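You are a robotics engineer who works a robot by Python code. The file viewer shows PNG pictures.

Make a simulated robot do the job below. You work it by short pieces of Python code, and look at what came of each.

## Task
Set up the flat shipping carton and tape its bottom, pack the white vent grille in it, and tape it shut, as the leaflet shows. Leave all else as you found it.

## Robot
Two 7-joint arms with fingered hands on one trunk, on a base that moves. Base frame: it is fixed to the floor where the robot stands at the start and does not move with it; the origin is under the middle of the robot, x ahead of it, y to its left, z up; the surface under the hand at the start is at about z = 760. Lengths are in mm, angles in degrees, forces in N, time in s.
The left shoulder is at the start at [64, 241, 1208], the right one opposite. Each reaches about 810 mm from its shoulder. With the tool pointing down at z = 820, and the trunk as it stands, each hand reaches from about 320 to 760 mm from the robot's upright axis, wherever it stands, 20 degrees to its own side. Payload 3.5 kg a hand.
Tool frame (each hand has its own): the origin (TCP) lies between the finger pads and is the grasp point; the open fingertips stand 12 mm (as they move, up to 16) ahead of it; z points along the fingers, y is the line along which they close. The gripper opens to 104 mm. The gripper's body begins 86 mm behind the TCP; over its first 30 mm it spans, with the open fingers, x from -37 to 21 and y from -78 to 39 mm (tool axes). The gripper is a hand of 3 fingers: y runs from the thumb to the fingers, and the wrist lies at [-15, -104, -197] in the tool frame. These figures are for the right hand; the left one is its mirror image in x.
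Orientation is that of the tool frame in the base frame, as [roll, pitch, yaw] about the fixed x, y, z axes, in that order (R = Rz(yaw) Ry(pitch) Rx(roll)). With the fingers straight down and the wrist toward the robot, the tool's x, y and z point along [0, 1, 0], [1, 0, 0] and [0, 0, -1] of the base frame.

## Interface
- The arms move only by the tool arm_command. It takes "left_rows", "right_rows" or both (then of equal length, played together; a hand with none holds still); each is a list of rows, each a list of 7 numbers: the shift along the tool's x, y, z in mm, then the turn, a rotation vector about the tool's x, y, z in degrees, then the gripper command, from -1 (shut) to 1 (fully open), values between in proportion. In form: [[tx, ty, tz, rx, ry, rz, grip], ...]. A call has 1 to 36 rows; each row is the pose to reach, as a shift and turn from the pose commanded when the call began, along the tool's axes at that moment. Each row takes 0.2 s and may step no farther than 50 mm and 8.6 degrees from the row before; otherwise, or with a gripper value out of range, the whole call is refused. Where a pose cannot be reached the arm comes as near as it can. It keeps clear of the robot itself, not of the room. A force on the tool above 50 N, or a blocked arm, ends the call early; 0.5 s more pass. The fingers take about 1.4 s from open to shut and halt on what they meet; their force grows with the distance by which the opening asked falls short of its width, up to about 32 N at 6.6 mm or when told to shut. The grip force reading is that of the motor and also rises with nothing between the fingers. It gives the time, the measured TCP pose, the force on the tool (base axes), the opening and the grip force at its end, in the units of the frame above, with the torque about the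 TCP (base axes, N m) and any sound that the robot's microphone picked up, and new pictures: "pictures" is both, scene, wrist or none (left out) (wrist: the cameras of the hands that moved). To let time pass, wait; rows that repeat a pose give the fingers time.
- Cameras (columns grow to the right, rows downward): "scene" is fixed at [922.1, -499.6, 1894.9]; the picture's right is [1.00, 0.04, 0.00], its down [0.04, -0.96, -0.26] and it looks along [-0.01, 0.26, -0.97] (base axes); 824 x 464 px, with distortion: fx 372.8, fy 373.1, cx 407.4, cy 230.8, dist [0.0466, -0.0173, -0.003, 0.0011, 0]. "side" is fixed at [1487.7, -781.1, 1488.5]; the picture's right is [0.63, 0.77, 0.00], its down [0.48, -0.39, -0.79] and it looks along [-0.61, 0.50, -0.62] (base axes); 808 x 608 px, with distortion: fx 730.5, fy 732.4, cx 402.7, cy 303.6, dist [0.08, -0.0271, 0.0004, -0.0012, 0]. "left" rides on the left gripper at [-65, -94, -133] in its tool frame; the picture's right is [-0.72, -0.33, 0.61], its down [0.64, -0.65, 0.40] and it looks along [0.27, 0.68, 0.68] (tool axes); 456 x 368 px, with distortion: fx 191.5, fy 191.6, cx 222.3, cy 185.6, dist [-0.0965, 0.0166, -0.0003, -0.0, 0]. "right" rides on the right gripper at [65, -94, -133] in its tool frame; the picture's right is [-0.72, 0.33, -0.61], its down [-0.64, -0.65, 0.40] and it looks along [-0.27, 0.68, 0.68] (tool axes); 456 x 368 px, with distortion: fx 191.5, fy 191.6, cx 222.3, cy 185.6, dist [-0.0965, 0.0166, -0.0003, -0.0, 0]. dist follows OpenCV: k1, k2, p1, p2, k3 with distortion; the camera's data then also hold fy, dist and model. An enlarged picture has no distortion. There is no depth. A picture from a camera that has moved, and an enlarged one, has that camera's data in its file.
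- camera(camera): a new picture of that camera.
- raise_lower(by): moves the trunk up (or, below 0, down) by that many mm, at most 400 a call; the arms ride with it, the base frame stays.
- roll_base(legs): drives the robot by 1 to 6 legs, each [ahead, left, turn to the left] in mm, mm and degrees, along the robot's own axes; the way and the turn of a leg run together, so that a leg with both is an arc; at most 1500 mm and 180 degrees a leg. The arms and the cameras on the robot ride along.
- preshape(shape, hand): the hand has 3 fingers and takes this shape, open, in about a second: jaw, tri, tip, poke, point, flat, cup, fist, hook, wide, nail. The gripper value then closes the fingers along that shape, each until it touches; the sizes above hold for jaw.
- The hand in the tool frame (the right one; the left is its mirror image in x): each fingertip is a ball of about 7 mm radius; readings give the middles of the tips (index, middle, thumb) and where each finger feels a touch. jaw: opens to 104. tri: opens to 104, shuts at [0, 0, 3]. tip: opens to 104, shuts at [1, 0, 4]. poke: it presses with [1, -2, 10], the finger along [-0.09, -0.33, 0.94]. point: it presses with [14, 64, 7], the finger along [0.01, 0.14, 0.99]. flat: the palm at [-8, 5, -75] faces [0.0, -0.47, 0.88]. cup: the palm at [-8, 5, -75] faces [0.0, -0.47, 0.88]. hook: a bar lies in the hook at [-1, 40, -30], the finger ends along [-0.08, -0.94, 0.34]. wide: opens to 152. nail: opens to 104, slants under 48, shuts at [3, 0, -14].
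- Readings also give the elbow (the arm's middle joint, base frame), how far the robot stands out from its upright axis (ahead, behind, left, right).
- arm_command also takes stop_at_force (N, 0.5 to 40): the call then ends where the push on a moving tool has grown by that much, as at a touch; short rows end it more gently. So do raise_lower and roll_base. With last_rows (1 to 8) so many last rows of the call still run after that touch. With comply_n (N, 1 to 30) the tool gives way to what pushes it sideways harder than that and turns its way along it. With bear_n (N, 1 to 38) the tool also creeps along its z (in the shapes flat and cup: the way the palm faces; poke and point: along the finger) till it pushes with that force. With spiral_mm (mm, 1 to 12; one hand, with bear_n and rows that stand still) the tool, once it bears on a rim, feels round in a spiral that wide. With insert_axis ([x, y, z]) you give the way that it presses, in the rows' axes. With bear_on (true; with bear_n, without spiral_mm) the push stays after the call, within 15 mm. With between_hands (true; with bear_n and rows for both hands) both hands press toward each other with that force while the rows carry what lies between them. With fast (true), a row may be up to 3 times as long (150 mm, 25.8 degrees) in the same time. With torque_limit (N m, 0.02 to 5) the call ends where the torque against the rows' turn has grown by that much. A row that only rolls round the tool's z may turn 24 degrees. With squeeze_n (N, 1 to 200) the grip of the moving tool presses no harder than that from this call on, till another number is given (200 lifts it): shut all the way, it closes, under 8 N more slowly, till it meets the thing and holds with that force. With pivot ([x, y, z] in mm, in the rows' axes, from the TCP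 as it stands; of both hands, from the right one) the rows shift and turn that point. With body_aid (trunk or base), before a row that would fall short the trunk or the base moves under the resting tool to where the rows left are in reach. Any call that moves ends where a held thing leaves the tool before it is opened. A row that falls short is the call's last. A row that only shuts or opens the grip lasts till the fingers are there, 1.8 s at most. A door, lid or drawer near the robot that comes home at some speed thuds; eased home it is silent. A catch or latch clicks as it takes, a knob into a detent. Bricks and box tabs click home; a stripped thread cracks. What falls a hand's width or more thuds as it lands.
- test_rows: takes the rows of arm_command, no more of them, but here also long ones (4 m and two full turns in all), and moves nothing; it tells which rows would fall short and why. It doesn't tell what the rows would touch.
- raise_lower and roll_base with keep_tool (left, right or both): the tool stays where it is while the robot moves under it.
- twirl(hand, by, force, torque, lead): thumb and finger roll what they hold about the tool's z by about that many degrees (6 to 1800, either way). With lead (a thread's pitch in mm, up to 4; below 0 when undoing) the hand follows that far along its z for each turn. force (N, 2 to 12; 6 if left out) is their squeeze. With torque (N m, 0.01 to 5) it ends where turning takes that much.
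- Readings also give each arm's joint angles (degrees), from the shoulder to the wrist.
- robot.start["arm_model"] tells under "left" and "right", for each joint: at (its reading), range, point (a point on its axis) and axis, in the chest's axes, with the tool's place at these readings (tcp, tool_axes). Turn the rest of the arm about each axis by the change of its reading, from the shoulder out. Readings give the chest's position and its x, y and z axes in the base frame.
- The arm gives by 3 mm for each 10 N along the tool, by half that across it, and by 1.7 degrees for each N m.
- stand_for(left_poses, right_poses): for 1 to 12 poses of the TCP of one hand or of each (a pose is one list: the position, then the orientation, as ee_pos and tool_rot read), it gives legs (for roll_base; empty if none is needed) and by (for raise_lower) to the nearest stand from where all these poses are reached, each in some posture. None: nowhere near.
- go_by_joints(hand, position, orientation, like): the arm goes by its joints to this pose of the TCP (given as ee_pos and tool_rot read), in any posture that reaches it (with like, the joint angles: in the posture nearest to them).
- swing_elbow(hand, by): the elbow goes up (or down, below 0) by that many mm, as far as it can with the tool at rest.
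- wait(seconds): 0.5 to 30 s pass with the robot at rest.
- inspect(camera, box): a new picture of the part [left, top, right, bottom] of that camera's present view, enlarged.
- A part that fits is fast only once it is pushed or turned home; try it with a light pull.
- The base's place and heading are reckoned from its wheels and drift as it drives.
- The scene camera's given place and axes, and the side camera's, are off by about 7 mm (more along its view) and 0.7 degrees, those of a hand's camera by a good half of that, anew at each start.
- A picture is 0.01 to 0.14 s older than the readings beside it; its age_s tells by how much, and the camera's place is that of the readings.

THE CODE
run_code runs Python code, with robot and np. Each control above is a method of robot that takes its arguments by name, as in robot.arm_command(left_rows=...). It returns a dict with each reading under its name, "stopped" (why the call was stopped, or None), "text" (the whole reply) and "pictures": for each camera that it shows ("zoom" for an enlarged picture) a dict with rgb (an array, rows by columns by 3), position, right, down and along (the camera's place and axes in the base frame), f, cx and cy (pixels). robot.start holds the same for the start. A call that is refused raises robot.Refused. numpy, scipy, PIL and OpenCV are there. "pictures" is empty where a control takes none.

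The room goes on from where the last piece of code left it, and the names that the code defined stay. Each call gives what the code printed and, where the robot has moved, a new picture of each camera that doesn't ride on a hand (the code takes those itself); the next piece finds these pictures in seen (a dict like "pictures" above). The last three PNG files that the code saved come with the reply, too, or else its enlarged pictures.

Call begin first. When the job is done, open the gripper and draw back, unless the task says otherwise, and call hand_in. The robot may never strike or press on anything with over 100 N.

Request:
begin()

```text
The code runs in /workdir/runs/start0.
time_s: 0.0
left_ee_pos: [391.1, 236.8, 919.6]
left_tool_rot: [-180.0, 0.1, 90.0]
left_force: [0.6, 0.4, -0.5]
left_wrist_torque: [0.02, 0.01, 0.06]
left_gripper_width: 103.8
left_grip_force: 0.1
left_shape: jaw
left_fingertips: [[-5.9, 58.9, 3.3], [11.3, 59.6, 4.6], [0.1, -58.9, 2.1]]
left_joint angles: [9.2, 21.0, -6.6, 142.6, 13.5, -104.1, 21.2]
left_elbow: [103.2, 346.0, 923.5]
right_ee_pos: [558.4, -162.0, 924.9]
right_tool_rot: [-180.0, 0.0, 89.9]
right_force: [0.3, -0.1, 0.4]
right_wrist_torque: [0.02, -0.02, -0.02]
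right_gripper_width: 103.4
right_grip_force: 0.1
right_shape: jaw
right_fingertips: [[6.6, 59.3, 2.8], [-11.5, 59.1, 4.3], [-0.2, -58.9, 1.6]]
right_joint angles: [47.6, 24.4, -38.2, 103.6, 21.2, -90.7, 40.1]
right_elbow: [264.3, -348.4, 1010.3]
trunk travel left (down, up): [-305.0, 449.0]
robot x, y, heading: [3.1, 0.2, 0.1]
stands out: [635.0, 240.0, 408.0, 422.0]
chest position: [44.6, 0.5, 1210.0]
chest axes: [[0.9924, 0.0, -0.1234], [0.0, 1.0, 0.0], [0.1234, 0.0, 0.9924]]
at 0 s; pictures: scene, side
```

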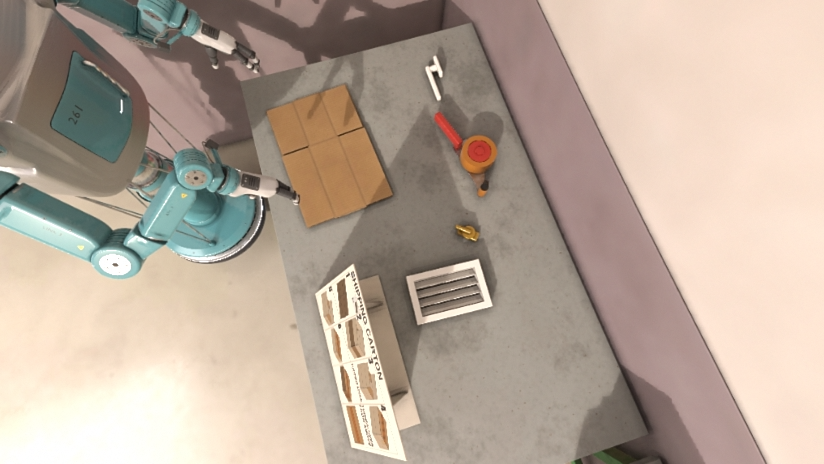

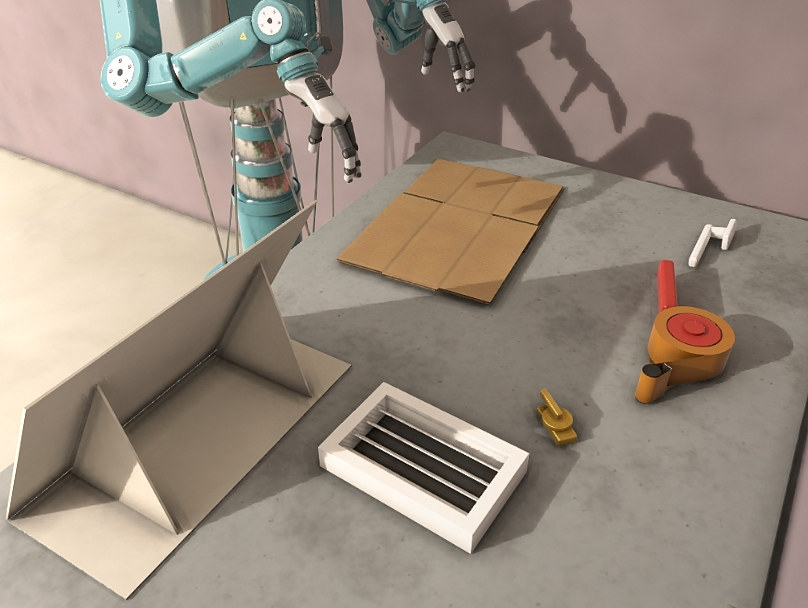

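```python
from PIL import Image
import cv2
def save(p,name):
    Image.fromarray(np.asarray(p['rgb'] if isinstance(p,dict) else p).astype(np.uint8)).save(name)
r=robot.inspect(camera='scene',box=[300,255,430,464])
z=r['pictures']['zoom']; print(z['rgb'].shape, [k for k in z])
im=np.rot90(z['rgb'],1); save(im,'a.png')
r=robot.inspect(camera='scene',box=[250,60,410,240]); save(r['pictures']['zoom'],'b.png')
r=robot.inspect(camera='scene',box=[400,40,530,260]); save(r['pictures']['zoom'],'c.png')
print(robot.start.keys()); print(robot.start['arm_model'])
```

```text
(460, 824, 3) ['position', 'right', 'down', 'along', 'f', 'cx', 'cy', 'age_s', 'rgb']
dict_keys(['stopped', 'text', 'time_s', 'left_ee_pos', 'left_tool_rot', 'left_force', 'left_wrist_torque', 'left_gripper_width', 'left_grip_force', 'left_shape', 'left_fingertips', 'left_joint angles', 'left_elbow', 'right_ee_pos', 'right_tool_rot', 'right_force', 'right_wrist_torque', 'right_gripper_width', 'right_grip_force', 'right_shape', 'right_fingertips', 'right_joint angles', 'right_elbow', 'trunk travel left (down, up)', 'robot x, y, heading', 'stands out', 'chest position', 'chest axes', 'pictures', 'arm_model'])
{'left': {'at': [9.24, 21.03, -6.59, 142.58, 13.54, -104.06, 21.15], 'range': [[-66.0, 170.0], [-23.0, 147.0], [-147.0, 147.0], [2.0, 144.0], [-164.0, 164.0], [-115.0, 115.0], [-172.0, 172.0]], 'point': [[20.0, 173.5, 0.0], [20.0, 240.5, 0.0], [33.6, 273.0, -83.4], [93.6, 345.7, -274.4], [161.5, 318.3, -216.2], [252.5, 252.0, -64.0], [290.8, 252.0, -103.5]], 'axis': [[0.0, -1.0, 0.0], [0.987, 0.0, 0.1606], [-0.1499, -0.3588, 0.9213], [-0.0561, -0.9272, -0.3703], [-0.4807, 0.3501, -0.8039], [-0.2593, -0.9326, -0.2511], [-0.6957, 0.0001, 0.7183]], 'slides': [False, False, False, False, False, False, False], 'tcp':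 [380.5, 236.9, -246.9], 'tool_axes': [[0.0001, 1.0, 0.0], [0.9924, -0.0001, 0.1233], [0.1233, 0.0, -0.9924]]}, 'right': {'at': [47.58, 24.35, -38.19, 103.55, 21.17, -90.71, 40.08], 'range': [[-66.0, 170.0], [-23.0, 147.0], [-147.0, 147.0], [2.0, 144.0], [-164.0, 164.0], [-115.0, 115.0], [-172.0, 172.0]], 'point': [[20.0, -173.5, 0.0], [20.0, -240.5, 0.0], [80.9, -277.8, -55.6], [243.5, -348.7, -173.6], [315.3, -299.0, -139.8], [417.7, -177.1, -37.4], [455.9, -177.1, -77.0]], 'axis': [[0.0, -1.0, 0.0], [-0.6745, 0.0, -0.7382], [0.6726, -0.4123, -0.6145], [0.1778, -0.716, 0.675], [0.5408, 0.6442, 0.5409], [0.4628, -0.7648, 0.4482], [0.6956, -0.0001, -0.7184]], 'slides': [False, False, False, False, False, False, False], 'tcp': [545.6, -162.0, -220.3], 'tool_axes': [[-0.0004, 1.0, -0.0004], [0.9924, 0.0004, 0.1232], [0.1232, -0.0004, -0.9924]]}}
at 0 s; pictures: a.png, b.png, c.png
```

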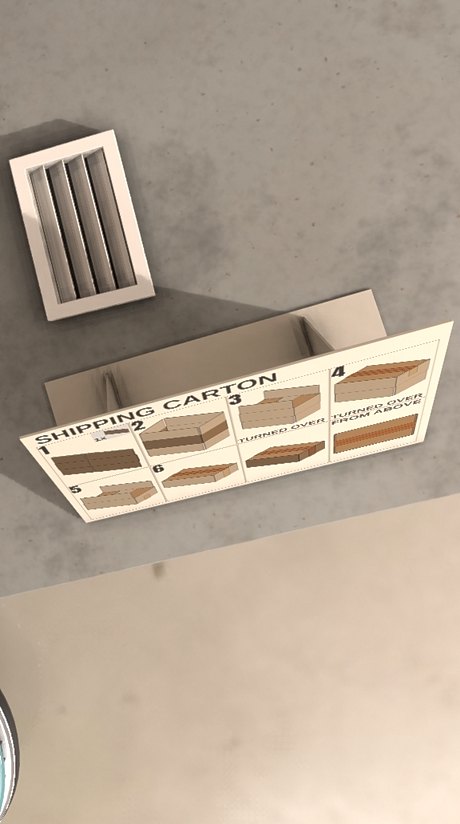

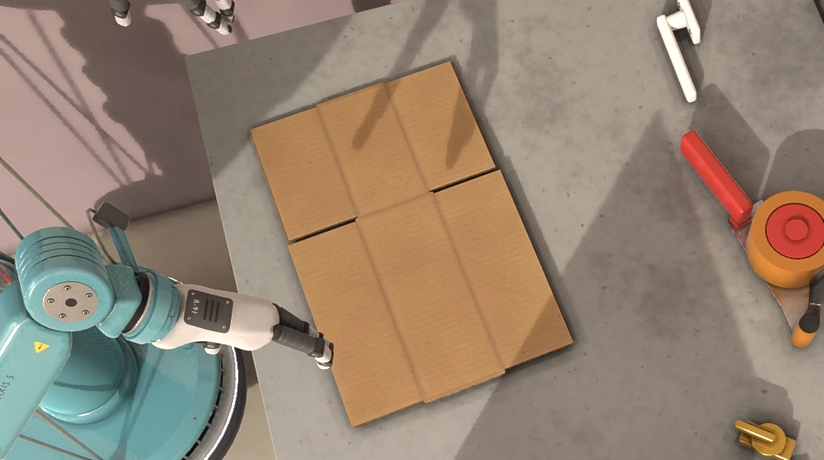

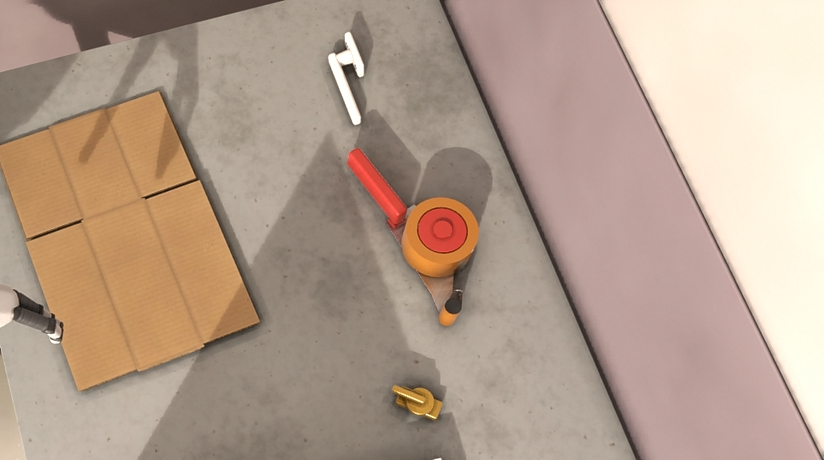

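```python
def proj(p,P):
    P=np.atleast_2d(np.array(P,float))-np.array(p['position'])
    x=P@np.array(p['right']);y=P@np.array(p['down']);z=P@np.array(p['along'])
    x=x/z;y=y/z
    if 'dist' in p and p.get('dist') is not None:
        k1,k2,p1,p2,k3=p['dist'];r2=x*x+y*y;f=1+k1*r2+k2*r2**2+k3*r2**3
        x,y=x*f+2*p1*x*y+p2*(r2+2*x*x), y*f+p1*(r2+2*y*y)+2*p2*x*y
    return np.stack([p['f']*x+p['cx'],p.get('fy',p['f'])*y+p['cy']],1)
def ray(p,uv):
    K=np.array([[p['f'],0,p['cx']],[0,p.get('fy',p['f']),p['cy']],[0,0,1]])
    d=np.array(p['dist'],float) if p.get('dist') is not None else np.zeros(5)
    n=cv2.undistortPointsIter(np.array([[uv]],float),K,d,None,None,(3,100,1e-9))[0,0]
    v=np.array(p['right'])*n[0]+np.array(p['down'])*n[1]+np.array(p['along'])
    return np.array(p['position'],float),v/np.linalg.norm(v)
def onz(p,uv,z):
    o,v=ray(p,uv);return o+v*(z-o[2])/v[2]
def tri(*obs):
    A=np.zeros((3,3));b=np.zeros(3);rs=[]
    for p,uv in obs:
        o,v=ray(p,uv);M=np.eye(3)-np.outer(v,v);A+=M;b+=M@o;rs.append((o,M))
    X=np.linalg.solve(A,b)
    return X,[round(float(np.linalg.norm(M@(X-o))),1) for o,M in rs]
np.set_printoptions(precision=1,suppress=True,linewidth=150)
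S0=robot.start['pictures']
print({k:v for k,v in S0['scene'].items() if k!='rgb'})
print({k:v for k,v in z.items() if k!='rgb'})
for i,b in enumerate([[305,260,385,330],[315,320,400,395],[330,385,415,464]]):
    r=robot.inspect(camera='scene',box=b); zz=r['pictures']['zoom']
    im=np.rot90(zz['rgb'],1)
    im=cv2.resize(np.ascontiguousarray(im),None,fx=1.6,fy=1.6,interpolation=cv2.INTER_CUBIC)
    save(im,f'l{i}.png')
```

```text
{'position': array([ 922.1, -499.6, 1894.9]), 'right': array([1., 0., 0.]), 'down': array([ 0. , -1. , -0.3]), 'along': array([-0. ,  0.3, -1. ]), 'f': 372.8, 'cx': 407.4, 'cy': 230.8, 'fy': 373.1, 'dist': array([ 0., -0., -0.,  0.,  0.]), 'model': 'radial', 'age_s': 0.102}
{'position': array([ 922.1, -499.6, 1894.9]), 'right': array([1., 0., 0.]), 'down': array([ 0. , -1. , -0.3]), 'along': array([-0. ,  0.3, -1. ]), 'f': 830.0, 'cx': 506.0, 'cy': -53.8, 'age_s': 0.102}
at 0 s; pictures: l0.png, l1.png, l2.png
```

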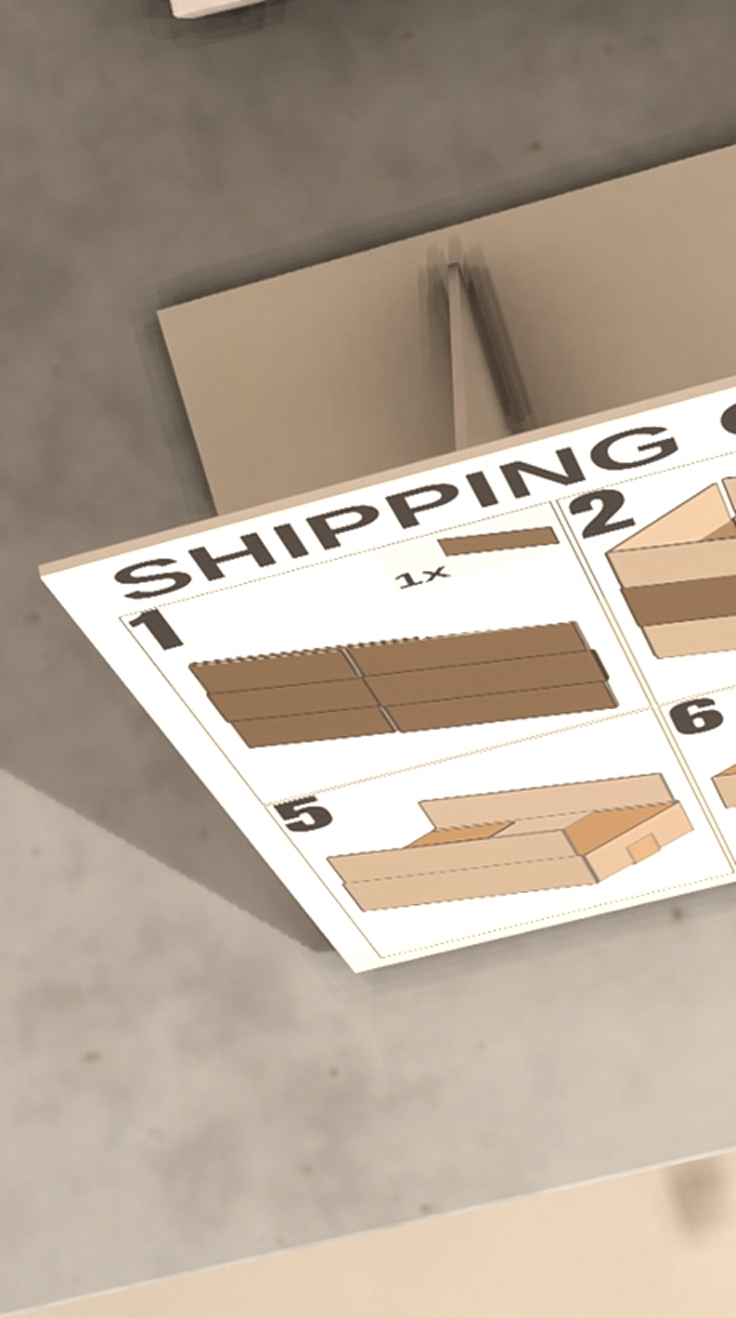

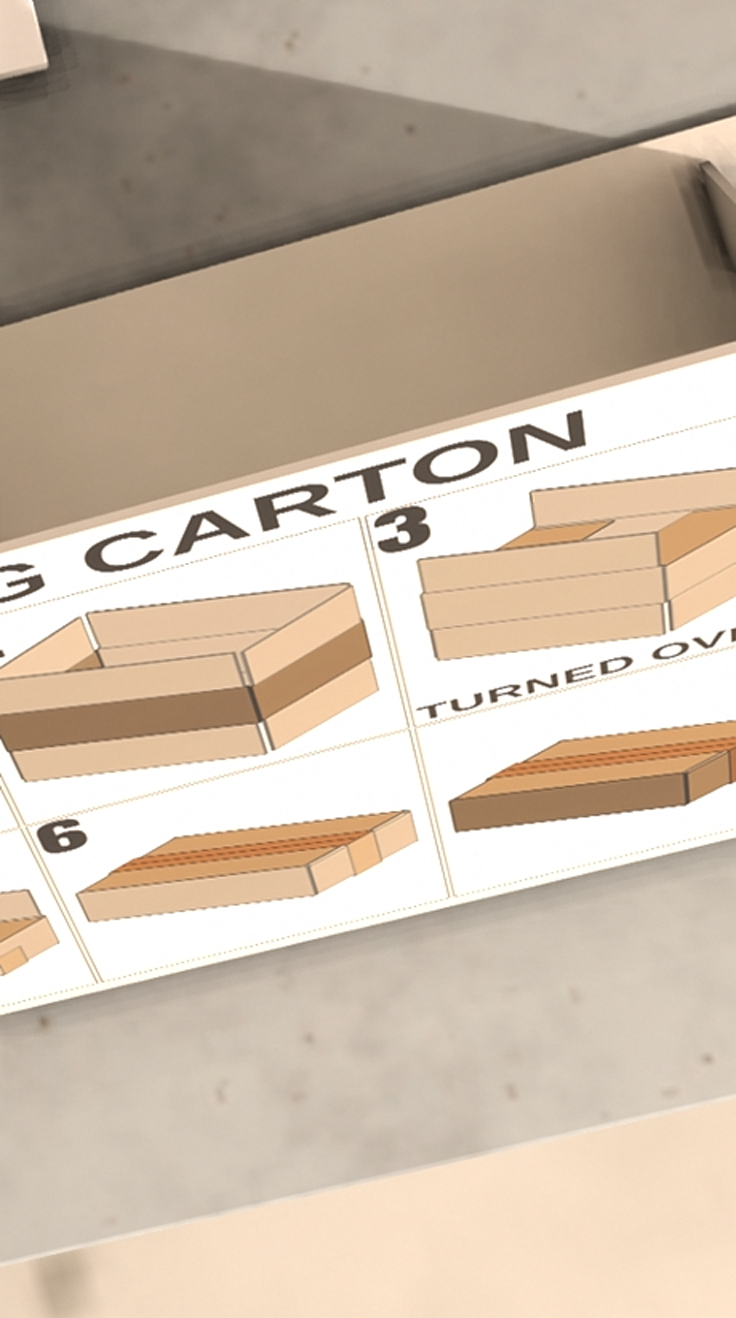

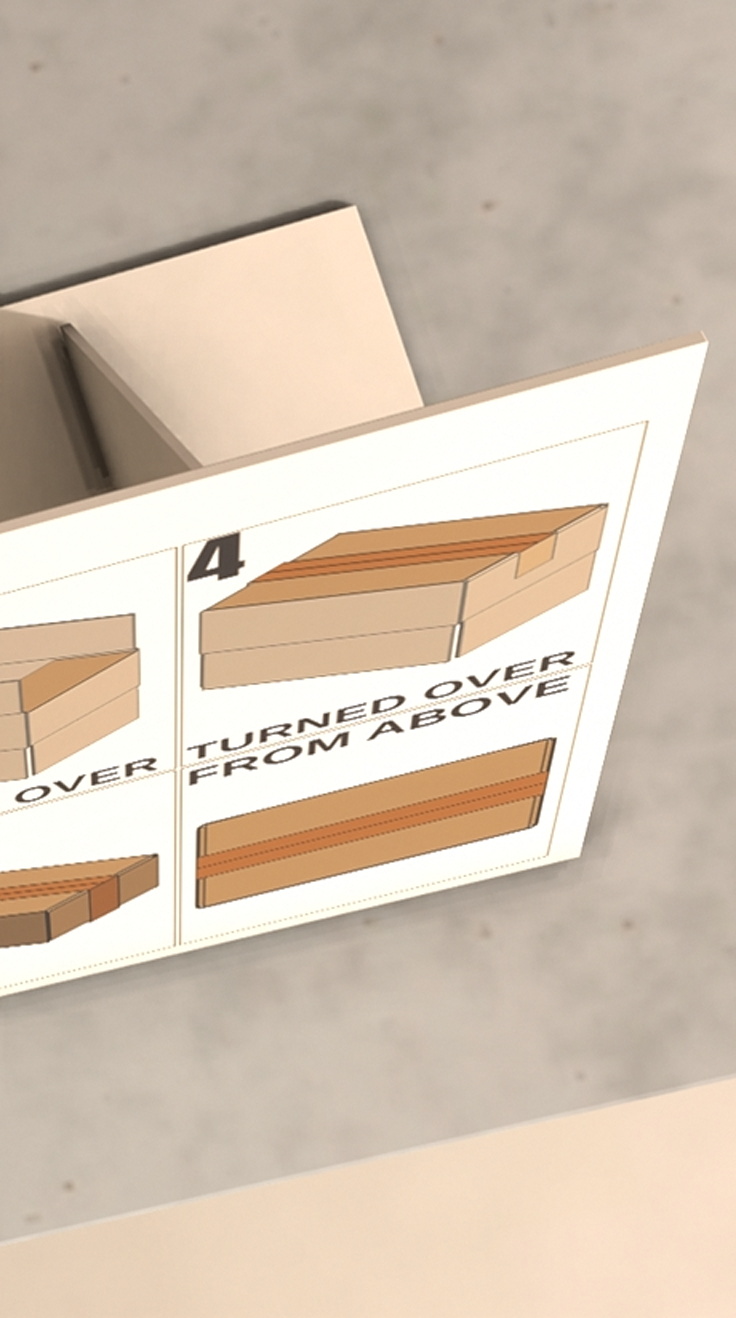

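```python
np.set_printoptions(precision=3,suppress=True,linewidth=150)
def zoom(cam,box,name=None):
    p=robot.inspect(camera=cam,box=[int(v) for v in box])['pictures']['zoom']
    if name: save(p,name)
    return p
Zg1=zoom('scene',[420,105,520,205],'a.png')
Zg2=zoom('side',[600,250,770,420],'b.png')
Zc2=zoom('side',[325,135,585,325],'c.png')
```

```text
at 0 s; pictures: a.png, b.png, c.png
```

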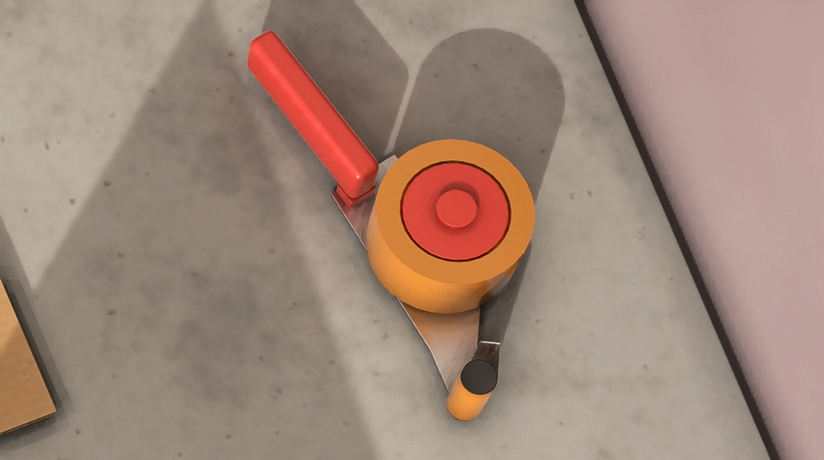

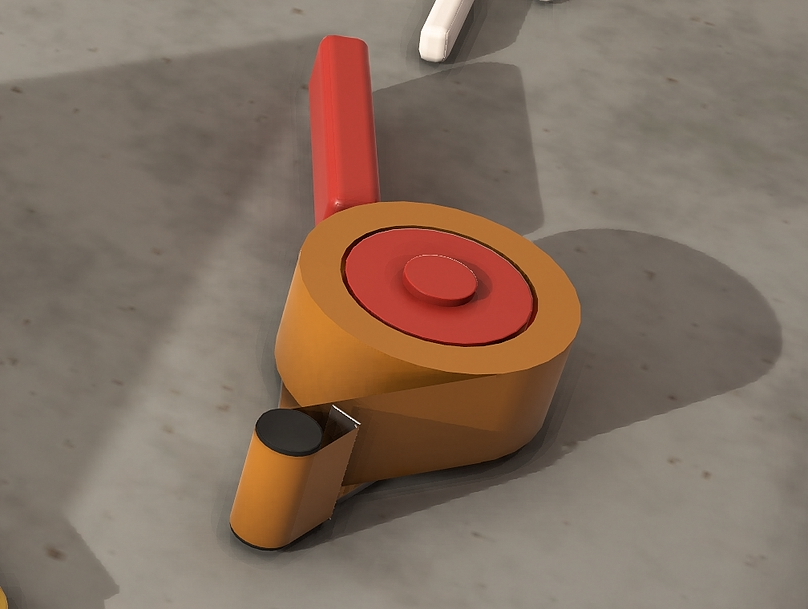

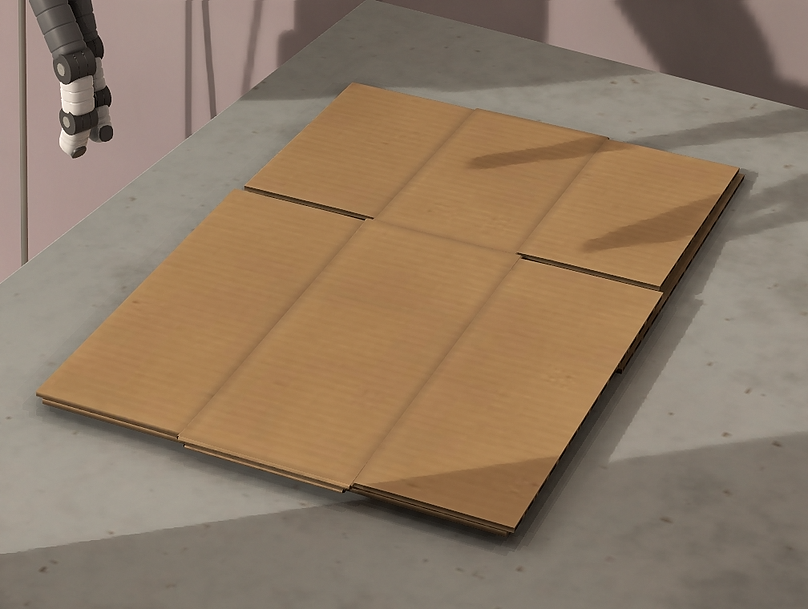

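```python
Zc1=zoom('scene',[250,70,410,240],'a.png')
Zl=zoom('side',[0,180,380,608],'b.png')
Zv=zoom('side',[300,360,600,570],'c.png')
np.set_printoptions(precision=1,suppress=True,linewidth=150)
sc=S0['scene'];sd=S0['side']
for n,a,b in [('c_nl',(266,110),(439,159)),('c_fl',(346,84),(564,186)),('c_fr',(392,196),(491,301)),('c_nr',(308,227),(338,259)),('table_nl',(241,81),(444,131))]:
    print(n,tri((sc,a),(sd,b)),onz(sc,a,766),onz(sd,b,766))
for n,a in [('t_nl',(241,81)),('t_fl',(471,23)),('t_fr',(647,433)),('t_n',(327,463)),('leafbase1',(379,276)),('leafbase2',(420,424))]:
    print(n,onz(sc,a,760))
```

```text
c_nl (array([404. , 218.8, 745. ]), [4.4, 4.4]) [415.4 209.8 766. ] [433.7 185.7 766. ]
c_fl (array([672.8, 323.4, 756.5]), [6.6, 6.6]) [678.2 322.9 766. ] [682.2 300.8 766. ]
c_fr (array([857.8, -80.8, 766.6]), [1.2, 1.2]) [857.1 -81.6 766. ] [857.7 -79.  766. ]
c_nr (array([ 596.4, -194.2,  759.7]), [1.3, 1.3]) [ 598.8 -194.8  766. ] [ 603.7 -200.5  766. ]
table_nl (array([300.7, 328.6, 742.2]), [6.1, 6.1]) [316.  317.3 766. ] [337.7 286.3 766. ]
t_nl [312.8 321.7 760. ]
t_fl [1112.6  594.9  760. ]
t_fr [1577.1 -736.2  760. ]
t_n [ 719.6 -844.3  760. ]
leafbase1 [ 829.4 -339.7  760. ]
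leafbase2 [ 965.4 -742.1  760. ]
at 0 s; pictures: a.png, b.png, c.png
```

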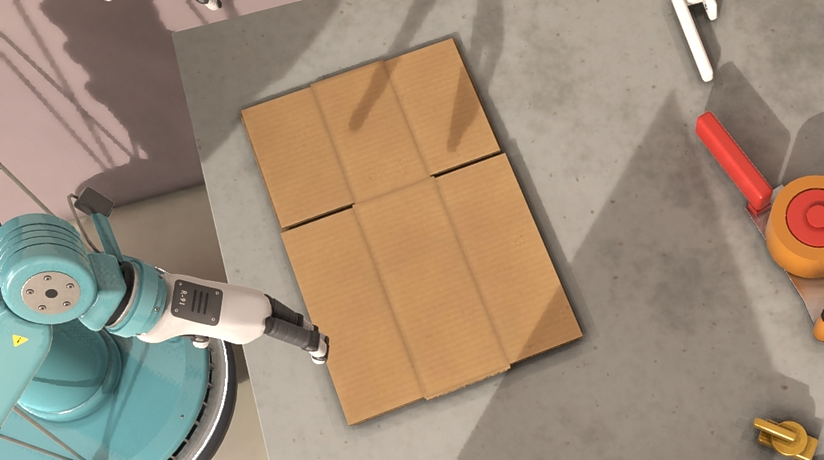

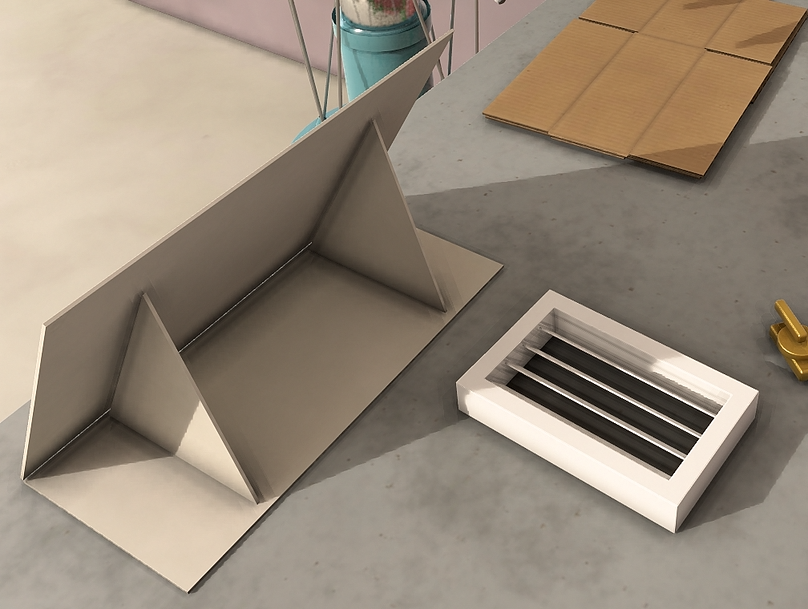

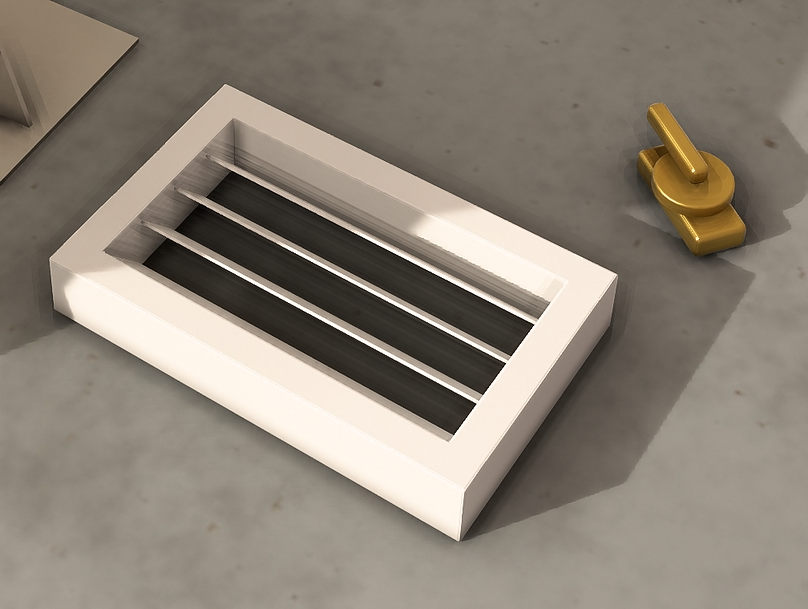

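```python
from scipy.spatial.transform import Rotation as Rot
for n,a,b in [('leaf_topL',(354,264),(315,201)),('leaf_topR',(406,460),(24,409)),('leafbase1',(379,276),(351,364)),('leafbase2',(420,424),(127,599)),
  ('g1',(406,276),(385,382)),('g2',(478,259),(529,454)),('g3',(493,305),(472,534)),('g4',(418,325),(319,447)),('hook',(458,227),(544,390))]:
    print(n,*tri((sc,a),(sd,b)))
print('wall floor',onz(sc,(200,149),0),onz(sc,(245,138),0),onz(sd,(0,150),0),onz(sd,(200,225),0))
print('gun', tri((Zg1,(479,377)),(Zg2,(288,431))), tri((Zg1,(456,208)),(Zg2,(440,277))), tri((Zg1,(262,40)),(Zg2,(343,38))), tri((Zg1,(499,343)),(Zg2,(359,425))))
zoom('side',[470,170,580,310],'a.png')
zoom('side',[330,235,500,315],'b.png')
r=robot.camera(camera='right'); save(cv2.resize(r['pictures']['right']['rgb'],None,fx=2,fy=2),'c.png')
print(r['pictures']['right'].keys())
```

```text
leaf_topL [ 789.3 -350.4 1018.8] [0.6, 0.6]
leaf_topR [ 929.4 -750.1 1021.2] [3.8, 3.8]
leafbase1 [ 829.8 -339.3  761. ] [0.7, 0.7]
leafbase2 [ 967.4 -737.5  757.1] [5.4, 5.4]
g1 [ 912.3 -340.2  786.9] [0.4, 0.4]
g2 [1125.7 -282.3  790.2] [0.7, 0.7]
g3 [1165.7 -417.1  795.9] [1.1, 1.1]
g4 [ 952.9 -478.4  791.4] [2.4, 2.4]
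hook [1064.8 -186.1  792.5] [1.6, 1.6]
wall floor [-256.8  432.7    0. ] [-22.  511.1   0. ] [-1948.6  -239.7     0. ] [-850.5  141.7    0. ]
gun (array([1142.1,  -61.9,  811.6]), [3.0, 3.0]) (array([1127.4,   60.7,  812.6]), [4.0, 4.0]) (array([992.8, 195. , 798.2]), [4.4, 4.4]) (array([1156.2,  -36.3,  809.7]), [3.2, 3.2])
dict_keys(['position', 'right', 'down', 'along', 'f', 'cx', 'cy', 'fy', 'dist', 'model', 'age_s', 'rgb'])
at 0 s; pictures: a.png, b.png, c.png
```

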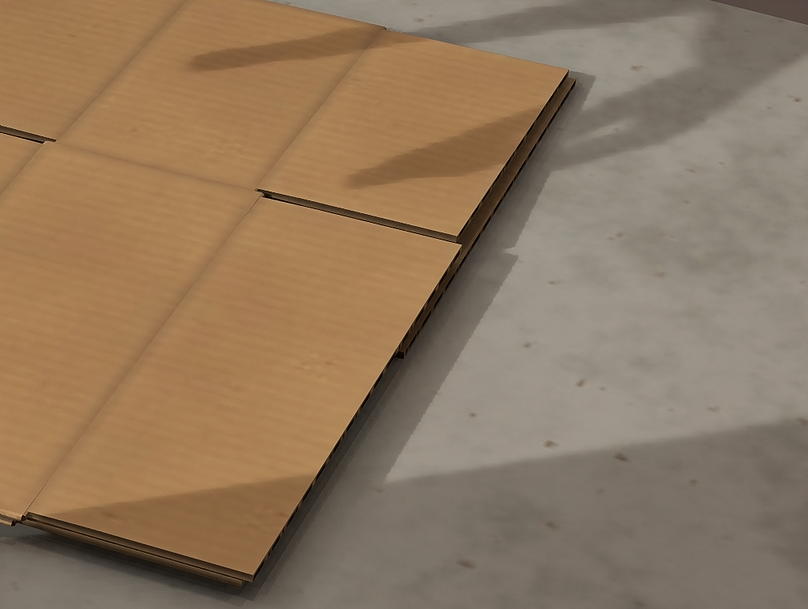

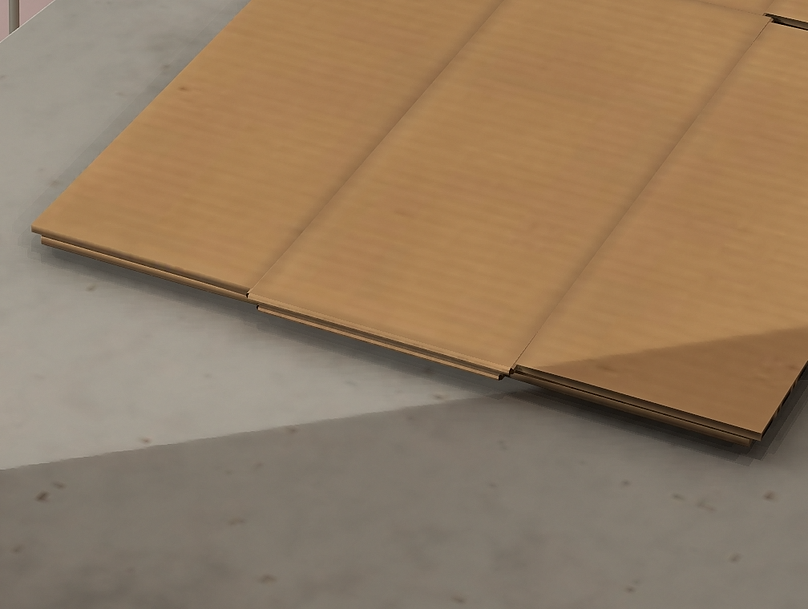

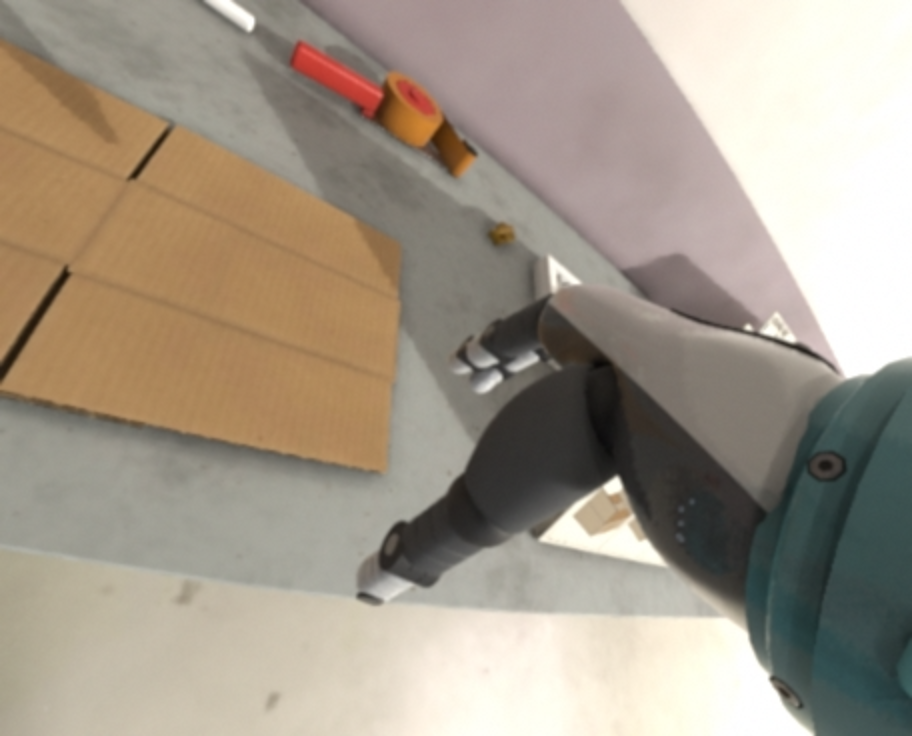

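```python
from scipy.optimize import least_squares
TH=np.radians(19.2)
RT=Rot.from_rotvec([0,0,TH]).as_matrix()   # table frame -> base frame
def B(p): return RT@np.array(p,float)
def T(p): return RT.T@np.array(p,float)
def rpy2R(r): return Rot.from_euler('xyz',r,degrees=True).as_matrix()
def R2rpy(R): return Rot.from_matrix(R).as_euler('xyz',degrees=True)
def Rx(a): return Rot.from_rotvec([np.radians(a),0,0]).as_matrix()
def Ry(a): return Rot.from_rotvec([0,np.radians(a),0]).as_matrix()
def Rz(a): return Rot.from_rotvec([0,0,np.radians(a)]).as_matrix()
def unit(v): v=np.array(v,float); return v/np.linalg.norm(v)
def Rzy(z,y):
    z=unit(z); y=np.array(y,float); y=unit(y-z*(y@z)); return np.stack([np.cross(y,z),y,z],1)
DOWN=Rzy([0,0,-1],[1,0,0])
ST=dict(robot.start)
def upd(r):
    for k,v in r.items():
        if k not in('pictures',): ST[k]=v
    return r
def pose(h): return T(ST[h+'_ee_pos']), RT.T@rpy2R(ST[h+'_tool_rot'])
def tips(h):
    p,R=pose(h); return p+np.array(ST[h+'_fingertips'])@R.T
def show(hs=('left','right')):
    if isinstance(hs,str): hs=[hs]
    for h in hs:
        p,R=pose(h)
        print(h,'p',p,'z',np.round(R[:,2],2).tolist(),'y',np.round(R[:,1],2).tolist(),'F',T(ST[h+'_force']),'M',np.round(T(ST[h+'_wrist_torque']),2).tolist(),'w',ST[h+'_gripper_width'],'gf',ST[h+'_grip_force'],'q',np.round(ST[h+'_joint angles']).astype(int).tolist(),'elb',np.round(T(ST[h+'_elbow'])).tolist())
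    if ST.get('stopped'): print('  STOPPED:',ST['stopped'])
AM=robot.start['arm_model']
def chest(): return T(ST['chest position']), RT.T@np.array(ST['chest axes']).T
def fk(h,q,ch=None,full=False):
    m=AM[h]; cp,cR=ch if ch is not None else chest()
    R=np.eye(3);t=np.zeros(3);pts=[];axs=[]
    for i in range(7):
        a=np.array(m['axis'][i]);a=a/np.linalg.norm(a);p0=np.array(m['point'][i])
        pts.append(cp+cR@(R@p0+t));axs.append(cR@R@a)
        Ri=Rot.from_rotvec(a*np.radians(q[i]-m['at'][i])).as_matrix()
        t=t+R@(p0-Ri@p0);R=R@Ri
    P=cp+cR@(R@np.array(m['tcp'])+t);RR=cR@R@np.array(m['tool_axes']).T
    return (P,RR,np.array(pts),np.array(axs)) if full else (P,RR)
def ik(h,p,R,q0,ch=None,w=0.02,margin=3):
    lim=np.array(AM[h]['range']);lo=lim[:,0]+margin;hi=lim[:,1]-margin
    q0=np.clip(np.array(q0,float),lo+.01,hi-.01)
    def f(q):
        P,RR=fk(h,q,ch)
        return np.r_[P-p,200*Rot.from_matrix(R@RR.T).as_rotvec(),w*(q-q0)]
    s=least_squares(f,q0,bounds=(lo,hi),max_nfev=60)
    return s.x,np.linalg.norm(s.fun[:6])
for h in('left','right'):
    print(fk(h,ST[h+'_joint angles'],full=True)[2],pose(h)[0],fk(h,ST[h+'_joint angles'])[0])
show()
def P6(p,R): return [float(x) for x in np.r_[B(p),R2rpy(RT@R)]]
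for nm,(p,R) in dict(gun=([1030,-190,785],Rz(25)@DOWN),gun2=([1030,-190,785],Rz(25)@Ry(-20)@DOWN),gr=([860,-640,780],Rz(-90)@DOWN)).items():
    print(nm,robot.stand_for(right_poses=[P6(p,R)])['text'])
    print(nm,'L',robot.stand_for(left_poses=[P6(p,R)])['text'])
```

```text
[[ 118.1  143.1 1207.5]
 [ 140.1  206.4 1207.5]
 [ 153.8  236.  1123.1]
 [ 211.5  292.8  926.1]
 [ 272.9  242.4  975.4]
 [ 354.2  143.9 1115.2]
 [ 385.4  133.1 1071.3]] [447.2  95.  919.6] [447.7  95.4 917.8]
[[   4.  -184.6 1207.5]
 [ -18.1 -247.8 1207.5]
 [  20.2 -300.8 1144.9]
 [ 135.5 -416.2 1007.8]
 [ 223.1 -394.  1032.5]
 [ 371.  -316.4 1121.6]
 [ 402.2 -327.2 1077.6]] [ 474.1 -336.6  924.9] [ 474.6 -336.4  924.3]
left p [447.2  95.  919.6] z [-0.0, -0.0, -1.0] y [0.94, -0.33, -0.0] F [ 0.7  0.2 -0.5] M [0.02, 0.0, 0.06] w 103.8 gf 0.1 q [9, 21, -7, 143, 14, -104, 21] elb [211.0, 293.0, 924.0]
right p [ 474.1 -336.6  924.9] z [-0.0, 0.0, -1.0] y [0.94, -0.33, -0.0] F [ 0.3 -0.2  0.4] M [0.01, -0.03, -0.02] w 103.4 gf 0.1 q [48, 24, -38, 104, 21, -91, 40] elb [135.0, -416.0, 1010.0]
gun legs: [[300.0, 0.0, 0.0], [0.0, 0.0, 60.0]]
by: -100.0
gun L legs: [[375.0, -150.0, 0.0], [0.0, 0.0, -15.0]]
by: -100.0
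gun2 legs: [[375.0, -75.0, 0.0], [0.0, 0.0, 30.0]]
by: -100.0
gun2 L legs: [[375.0, -150.0, 0.0]]
by: -100.0
gr legs: [[375.0, -75.0, 0.0], [0.0, 0.0, 15.0]]
by: -100.0
gr L legs: [[375.0, -225.0, 0.0], [0.0, 0.0, -30.0]]
by: -100.0
at 0 s; pictures: scene, side
```

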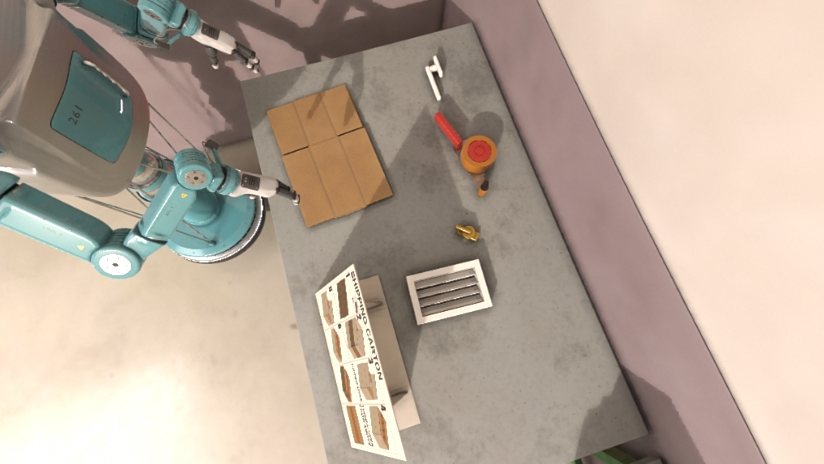

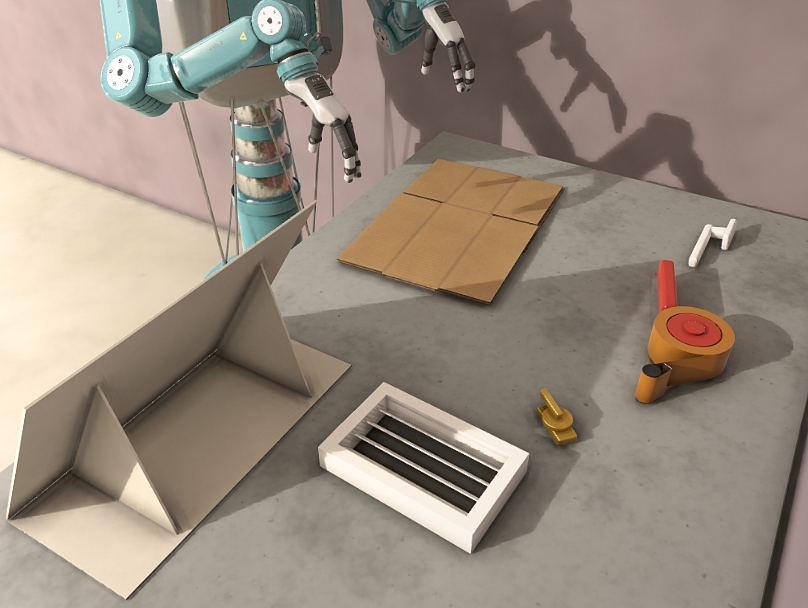

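```python
r=upd(robot.roll_base(legs=[[0,0,19.1],[70,-150,0]]))
print(r['text']); show()
```

```text
time_s: 2.8
left_ee_pos: [406.7, 236.9, 919.4]
left_tool_rot: [-179.9, 0.0, 109.2]
left_force: [0.6, -1.1, 0.1]
left_wrist_torque: [0.0, 0.04, -0.04]
left_gripper_width: 103.8
left_grip_force: 0.0
left_shape: jaw
left_fingertips: [[-5.9, 58.9, 3.3], [11.3, 59.6, 4.6], [0.1, -58.9, 2.1]]
left_joint angles: [9.2, 21.0, -6.6, 142.6, 13.5, -104.1, 21.2]
left_elbow: [98.8, 243.9, 926.4]
right_ee_pos: [695.3, -85.5, 924.5]
right_tool_rot: [180.0, 0.0, 109.3]
right_force: [0.6, -0.7, -0.2]
right_wrist_torque: [-0.01, 0.03, 0.02]
right_gripper_width: 103.4
right_grip_force: 0.0
right_shape: jaw
right_fingertips: [[6.6, 59.3, 2.8], [-11.5, 59.1, 4.3], [-0.2, -58.9, 1.6]]
right_joint angles: [47.6, 24.3, -38.2, 103.5, 21.2, -90.7, 40.1]
right_elbow: [476.9, -357.3, 1008.6]
trunk travel left (down, up): [-305.0, 449.0]
robot x, y, heading: [113.1, -112.7, 19.2]
stands out: [635.0, 240.0, 408.0, 422.0]
chest position: [157.1, -101.6, 1210.9]
chest axes: [[0.937, 0.3268, -0.1236], [-0.3293, 0.9442, 0.0004], [0.1168, 0.0403, 0.9923]]
left p [462.   90.  919.4] z [-0.0, 0.0, -1.0] y [1.0, -0.0, -0.0] F [ 0.2 -1.2  0.1] M [0.01, 0.04, -0.04] w 103.8 gf 0.0 q [9, 21, -7, 143, 14, -104, 21] elb [174.0, 198.0, 926.0]
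right p [ 628.5 -309.4  924.5] z [0.0, 0.0, -1.0] y [1.0, 0.0, 0.0] F [ 0.3 -0.9 -0.2] M [0.0, 0.03, 0.02] w 103.4 gf 0.0 q [48, 24, -38, 104, 21, -91, 40] elb [333.0, -494.0, 1009.0]
at 3 s; pictures: scene, side
```

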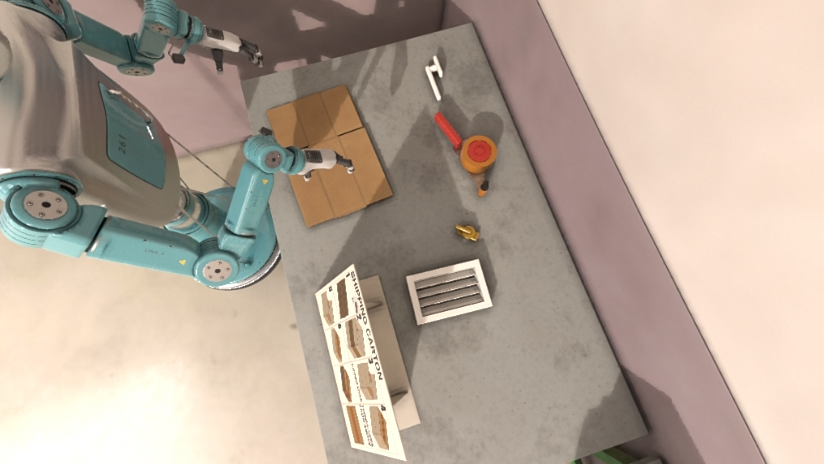

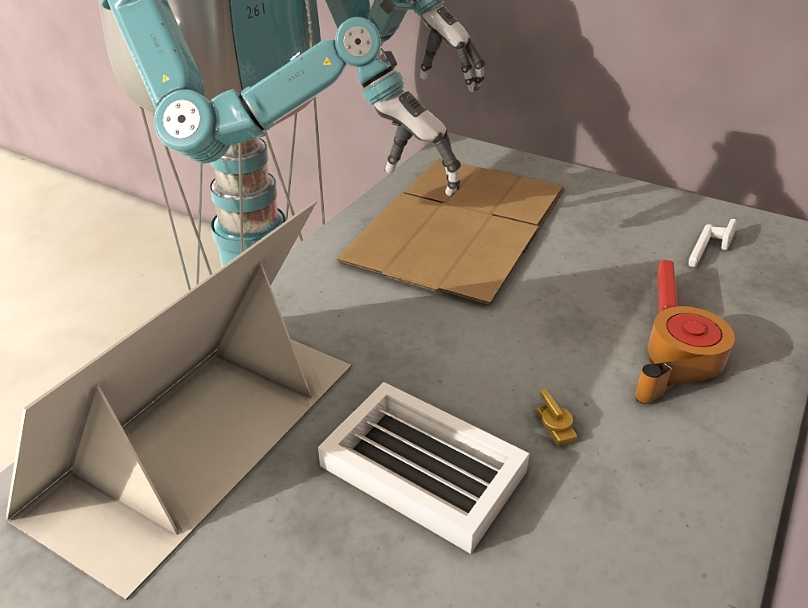

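```python
CMD={'left':None,'right':None}; GR={'left':1.0,'right':1.0}
def cur(h): return CMD[h] if CMD[h] is not None else pose(h)
def sync(*hs):
    for h in (hs or ('left','right')): CMD[h]=None
def slerp(R0,R1,t): return R0@Rot.from_rotvec(Rot.from_matrix(R0.T@R1).as_rotvec()*t).as_matrix()
def ang(R0,R1): return np.degrees(Rot.from_matrix(R0.T@R1).magnitude())
def fill(h,ws):
    p,R=cur(h);g=GR[h];out=[(p,R,g)]
    if isinstance(ws,tuple): ws=[ws]
    for w in ws:
        w=tuple(w)+(None,)*(3-len(w))
        p=p if w[0] is None else np.array(w[0],float);R=R if w[1] is None else w[1];g=g if w[2] is None else w[2]
        out.append((p,R,g))
    return out
def plan(left=None,right=None,step=25,astep=6):
    W={h:fill(h,w) for h,w in(('left',left),('right',right)) if w is not None}
    n=max(len(w) for w in W.values())
    for h in W: W[h]+= [W[h][-1]]*(n-len(W[h]))
    out={h:[] for h in W}
    for i in range(1,n):
        k=max(1,*[int(np.ceil(max(np.linalg.norm(w[i][0]-w[i-1][0])/step,ang(w[i][1],w[i-1][1])/astep)-1e-6)) for w in W.values()])
        for h,w in W.items():
            a,b=w[i-1],w[i]
            for j in range(1,k+1):
                t=j/k;out[h].append((a[0]+(b[0]-a[0])*t,slerp(a[1],b[1],t),a[2]+(b[2]-a[2])*t))
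    return out
def rows(h,ps):
    p0,R0=cur(h)
    return [[float(x) for x in np.r_[R0.T@(p-p0),np.degrees(Rot.from_matrix(R0.T@R).as_rotvec()),np.clip(g,-1,1)]] for p,R,g in ps]
def test(left=None,right=None,step=50,astep=8.5):
    for s in (1,1.5,2,3,5):
        P=plan(left,right,step*s,astep*s)
        if len(next(iter(P.values())))<=36:break
    t=robot.test_rows(**{h+'_rows':rows(h,ps) for h,ps in P.items()})['text'];return t
LAST={}
def mv(left=None,right=None,step=25,astep=6,hold=0,quiet=False,**kw):
    global LAST
    P=plan(left,right,step,astep)
    for h in P: P[h]+=[P[h][-1]]*hold
    n=len(next(iter(P.values())))
    for i in range(0,n,36):
        a={h+'_rows':rows(h,ps[i:i+36]) for h,ps in P.items()}
        r=upd(robot.arm_command(**a,**kw));LAST=r
        for h,ps in P.items():
            e=ps[i:i+36][-1];GR[h]=e[2];CMD[h]=(e[0],e[1])
            err=np.linalg.norm(pose(h)[0]-e[0]);ea=ang(pose(h)[1],e[1])
            if r['stopped'] or 'bear_n' in kw or 'comply_n' in kw or err>12 or ea>5:
                CMD[h]=None
                if not r['stopped'] and not 'bear_n' in kw: print('  off by',round(err,1),round(ea,1),h)
        if r['stopped']:break
    ex=extra(r)
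    if ex and not quiet: print('  ',ex)
    if not quiet: show(list(P))
    return r
KN=('time_s','left_ee','left_tool','left_force','left_wrist','left_grip','left_shape','left_fingertips','left_joint','left_elbow','right_ee','right_tool','right_force','right_wrist','right_grip','right_shape','right_fingertips','right_joint','right_elbow','trunk travel','robot x','stands out','chest ')
def extra(r): return ' | '.join(l for l in r['text'].split('\n') if not l.startswith(KN))
def one(h,ws,**kw): return mv(**{h:ws},**kw)
def rel(h,d,R=None,g=None,**kw): return one(h,(cur(h)[0]+np.array(d,float),R,g),**kw)
def shape(h,s):
    r=upd(robot.preshape(shape=s,hand=h));GR[h]=1.0
    if r['stopped']:print(r['stopped'])
    return r
def gw(w,mx=104): return 2*w/mx-1
def cam(c,name=None,s=1):
    p=robot.camera(camera=c)['pictures'][c]
    if name: save(cv2.resize(p['rgb'],None,fx=s,fy=s,interpolation=cv2.INTER_CUBIC),name)
    return p
def zat(c,P,half=60,name=None):
    p=cam(c) if c in('left','right') else S0[c]
    uv=proj(p,B(P))[0];H,W=p['rgb'].shape[:2];hx=half*W/H
    x=np.clip(uv[0],hx,W-hx);y=np.clip(uv[1],half,H-half)
    return zoom(c,[round(x-hx),round(y-half),round(x+hx),round(y+half)],name)
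print(test(right=([600,-330,880],DOWN),left=([600,30,880],DOWN)))
ims=[]
for s in ['jaw','poke','point','flat','hook','nail']:
    shape('right',s)
    z=zat('side',pose('right')[0]+[-30,0,70],85);ims.append(cv2.resize(z['rgb'],None,fx=.6,fy=.6,interpolation=cv2.INTER_AREA));print(s,ST['right_fingertips'],ST['right_gripper_width'])
shape('right','jaw')
save(np.vstack([np.hstack(ims[:3]),np.hstack(ims[3:])]),'a.png')
```

```text
every row is in reach
left fingertips at the last pose, as now bent (base frame): [[612.0, 239.0, 877.0], [608.0, 256.0, 876.0], [500.0, 206.0, 878.0]]
right fingertips at the last pose, as now bent (base frame): [[727.0, -89.0, 877.0], [734.0, -104.0, 876.0], [619.0, -133.0, 878.0]]
jaw [[6.6, 59.3, 2.8], [-11.5, 59.1, 4.3], [-0.2, -58.9, 1.6]] 103.4
poke [[1.7, 3.3, 4.5], [-8.6, -3.5, -42.1], [11.0, 2.3, -38.6]] 0.1
point [[14.5, 65.6, -0.1], [-9.0, -8.1, -52.2], [19.2, 33.6, -26.8]] 0.1
flat [[10.8, 92.1, -19.8], [-10.7, 96.8, -10.9], [41.1, 55.8, -46.9]] 96.1
hook [[8.5, 34.6, -15.3], [-10.2, 40.0, -8.4], [47.4, 50.0, -41.8]] 40.0
nail [[-0.6, 53.5, 3.3], [-9.6, -0.7, -42.8], [8.4, -54.0, 4.3]] 95.1
at 12 s; pictures: scene, side, a.png
```

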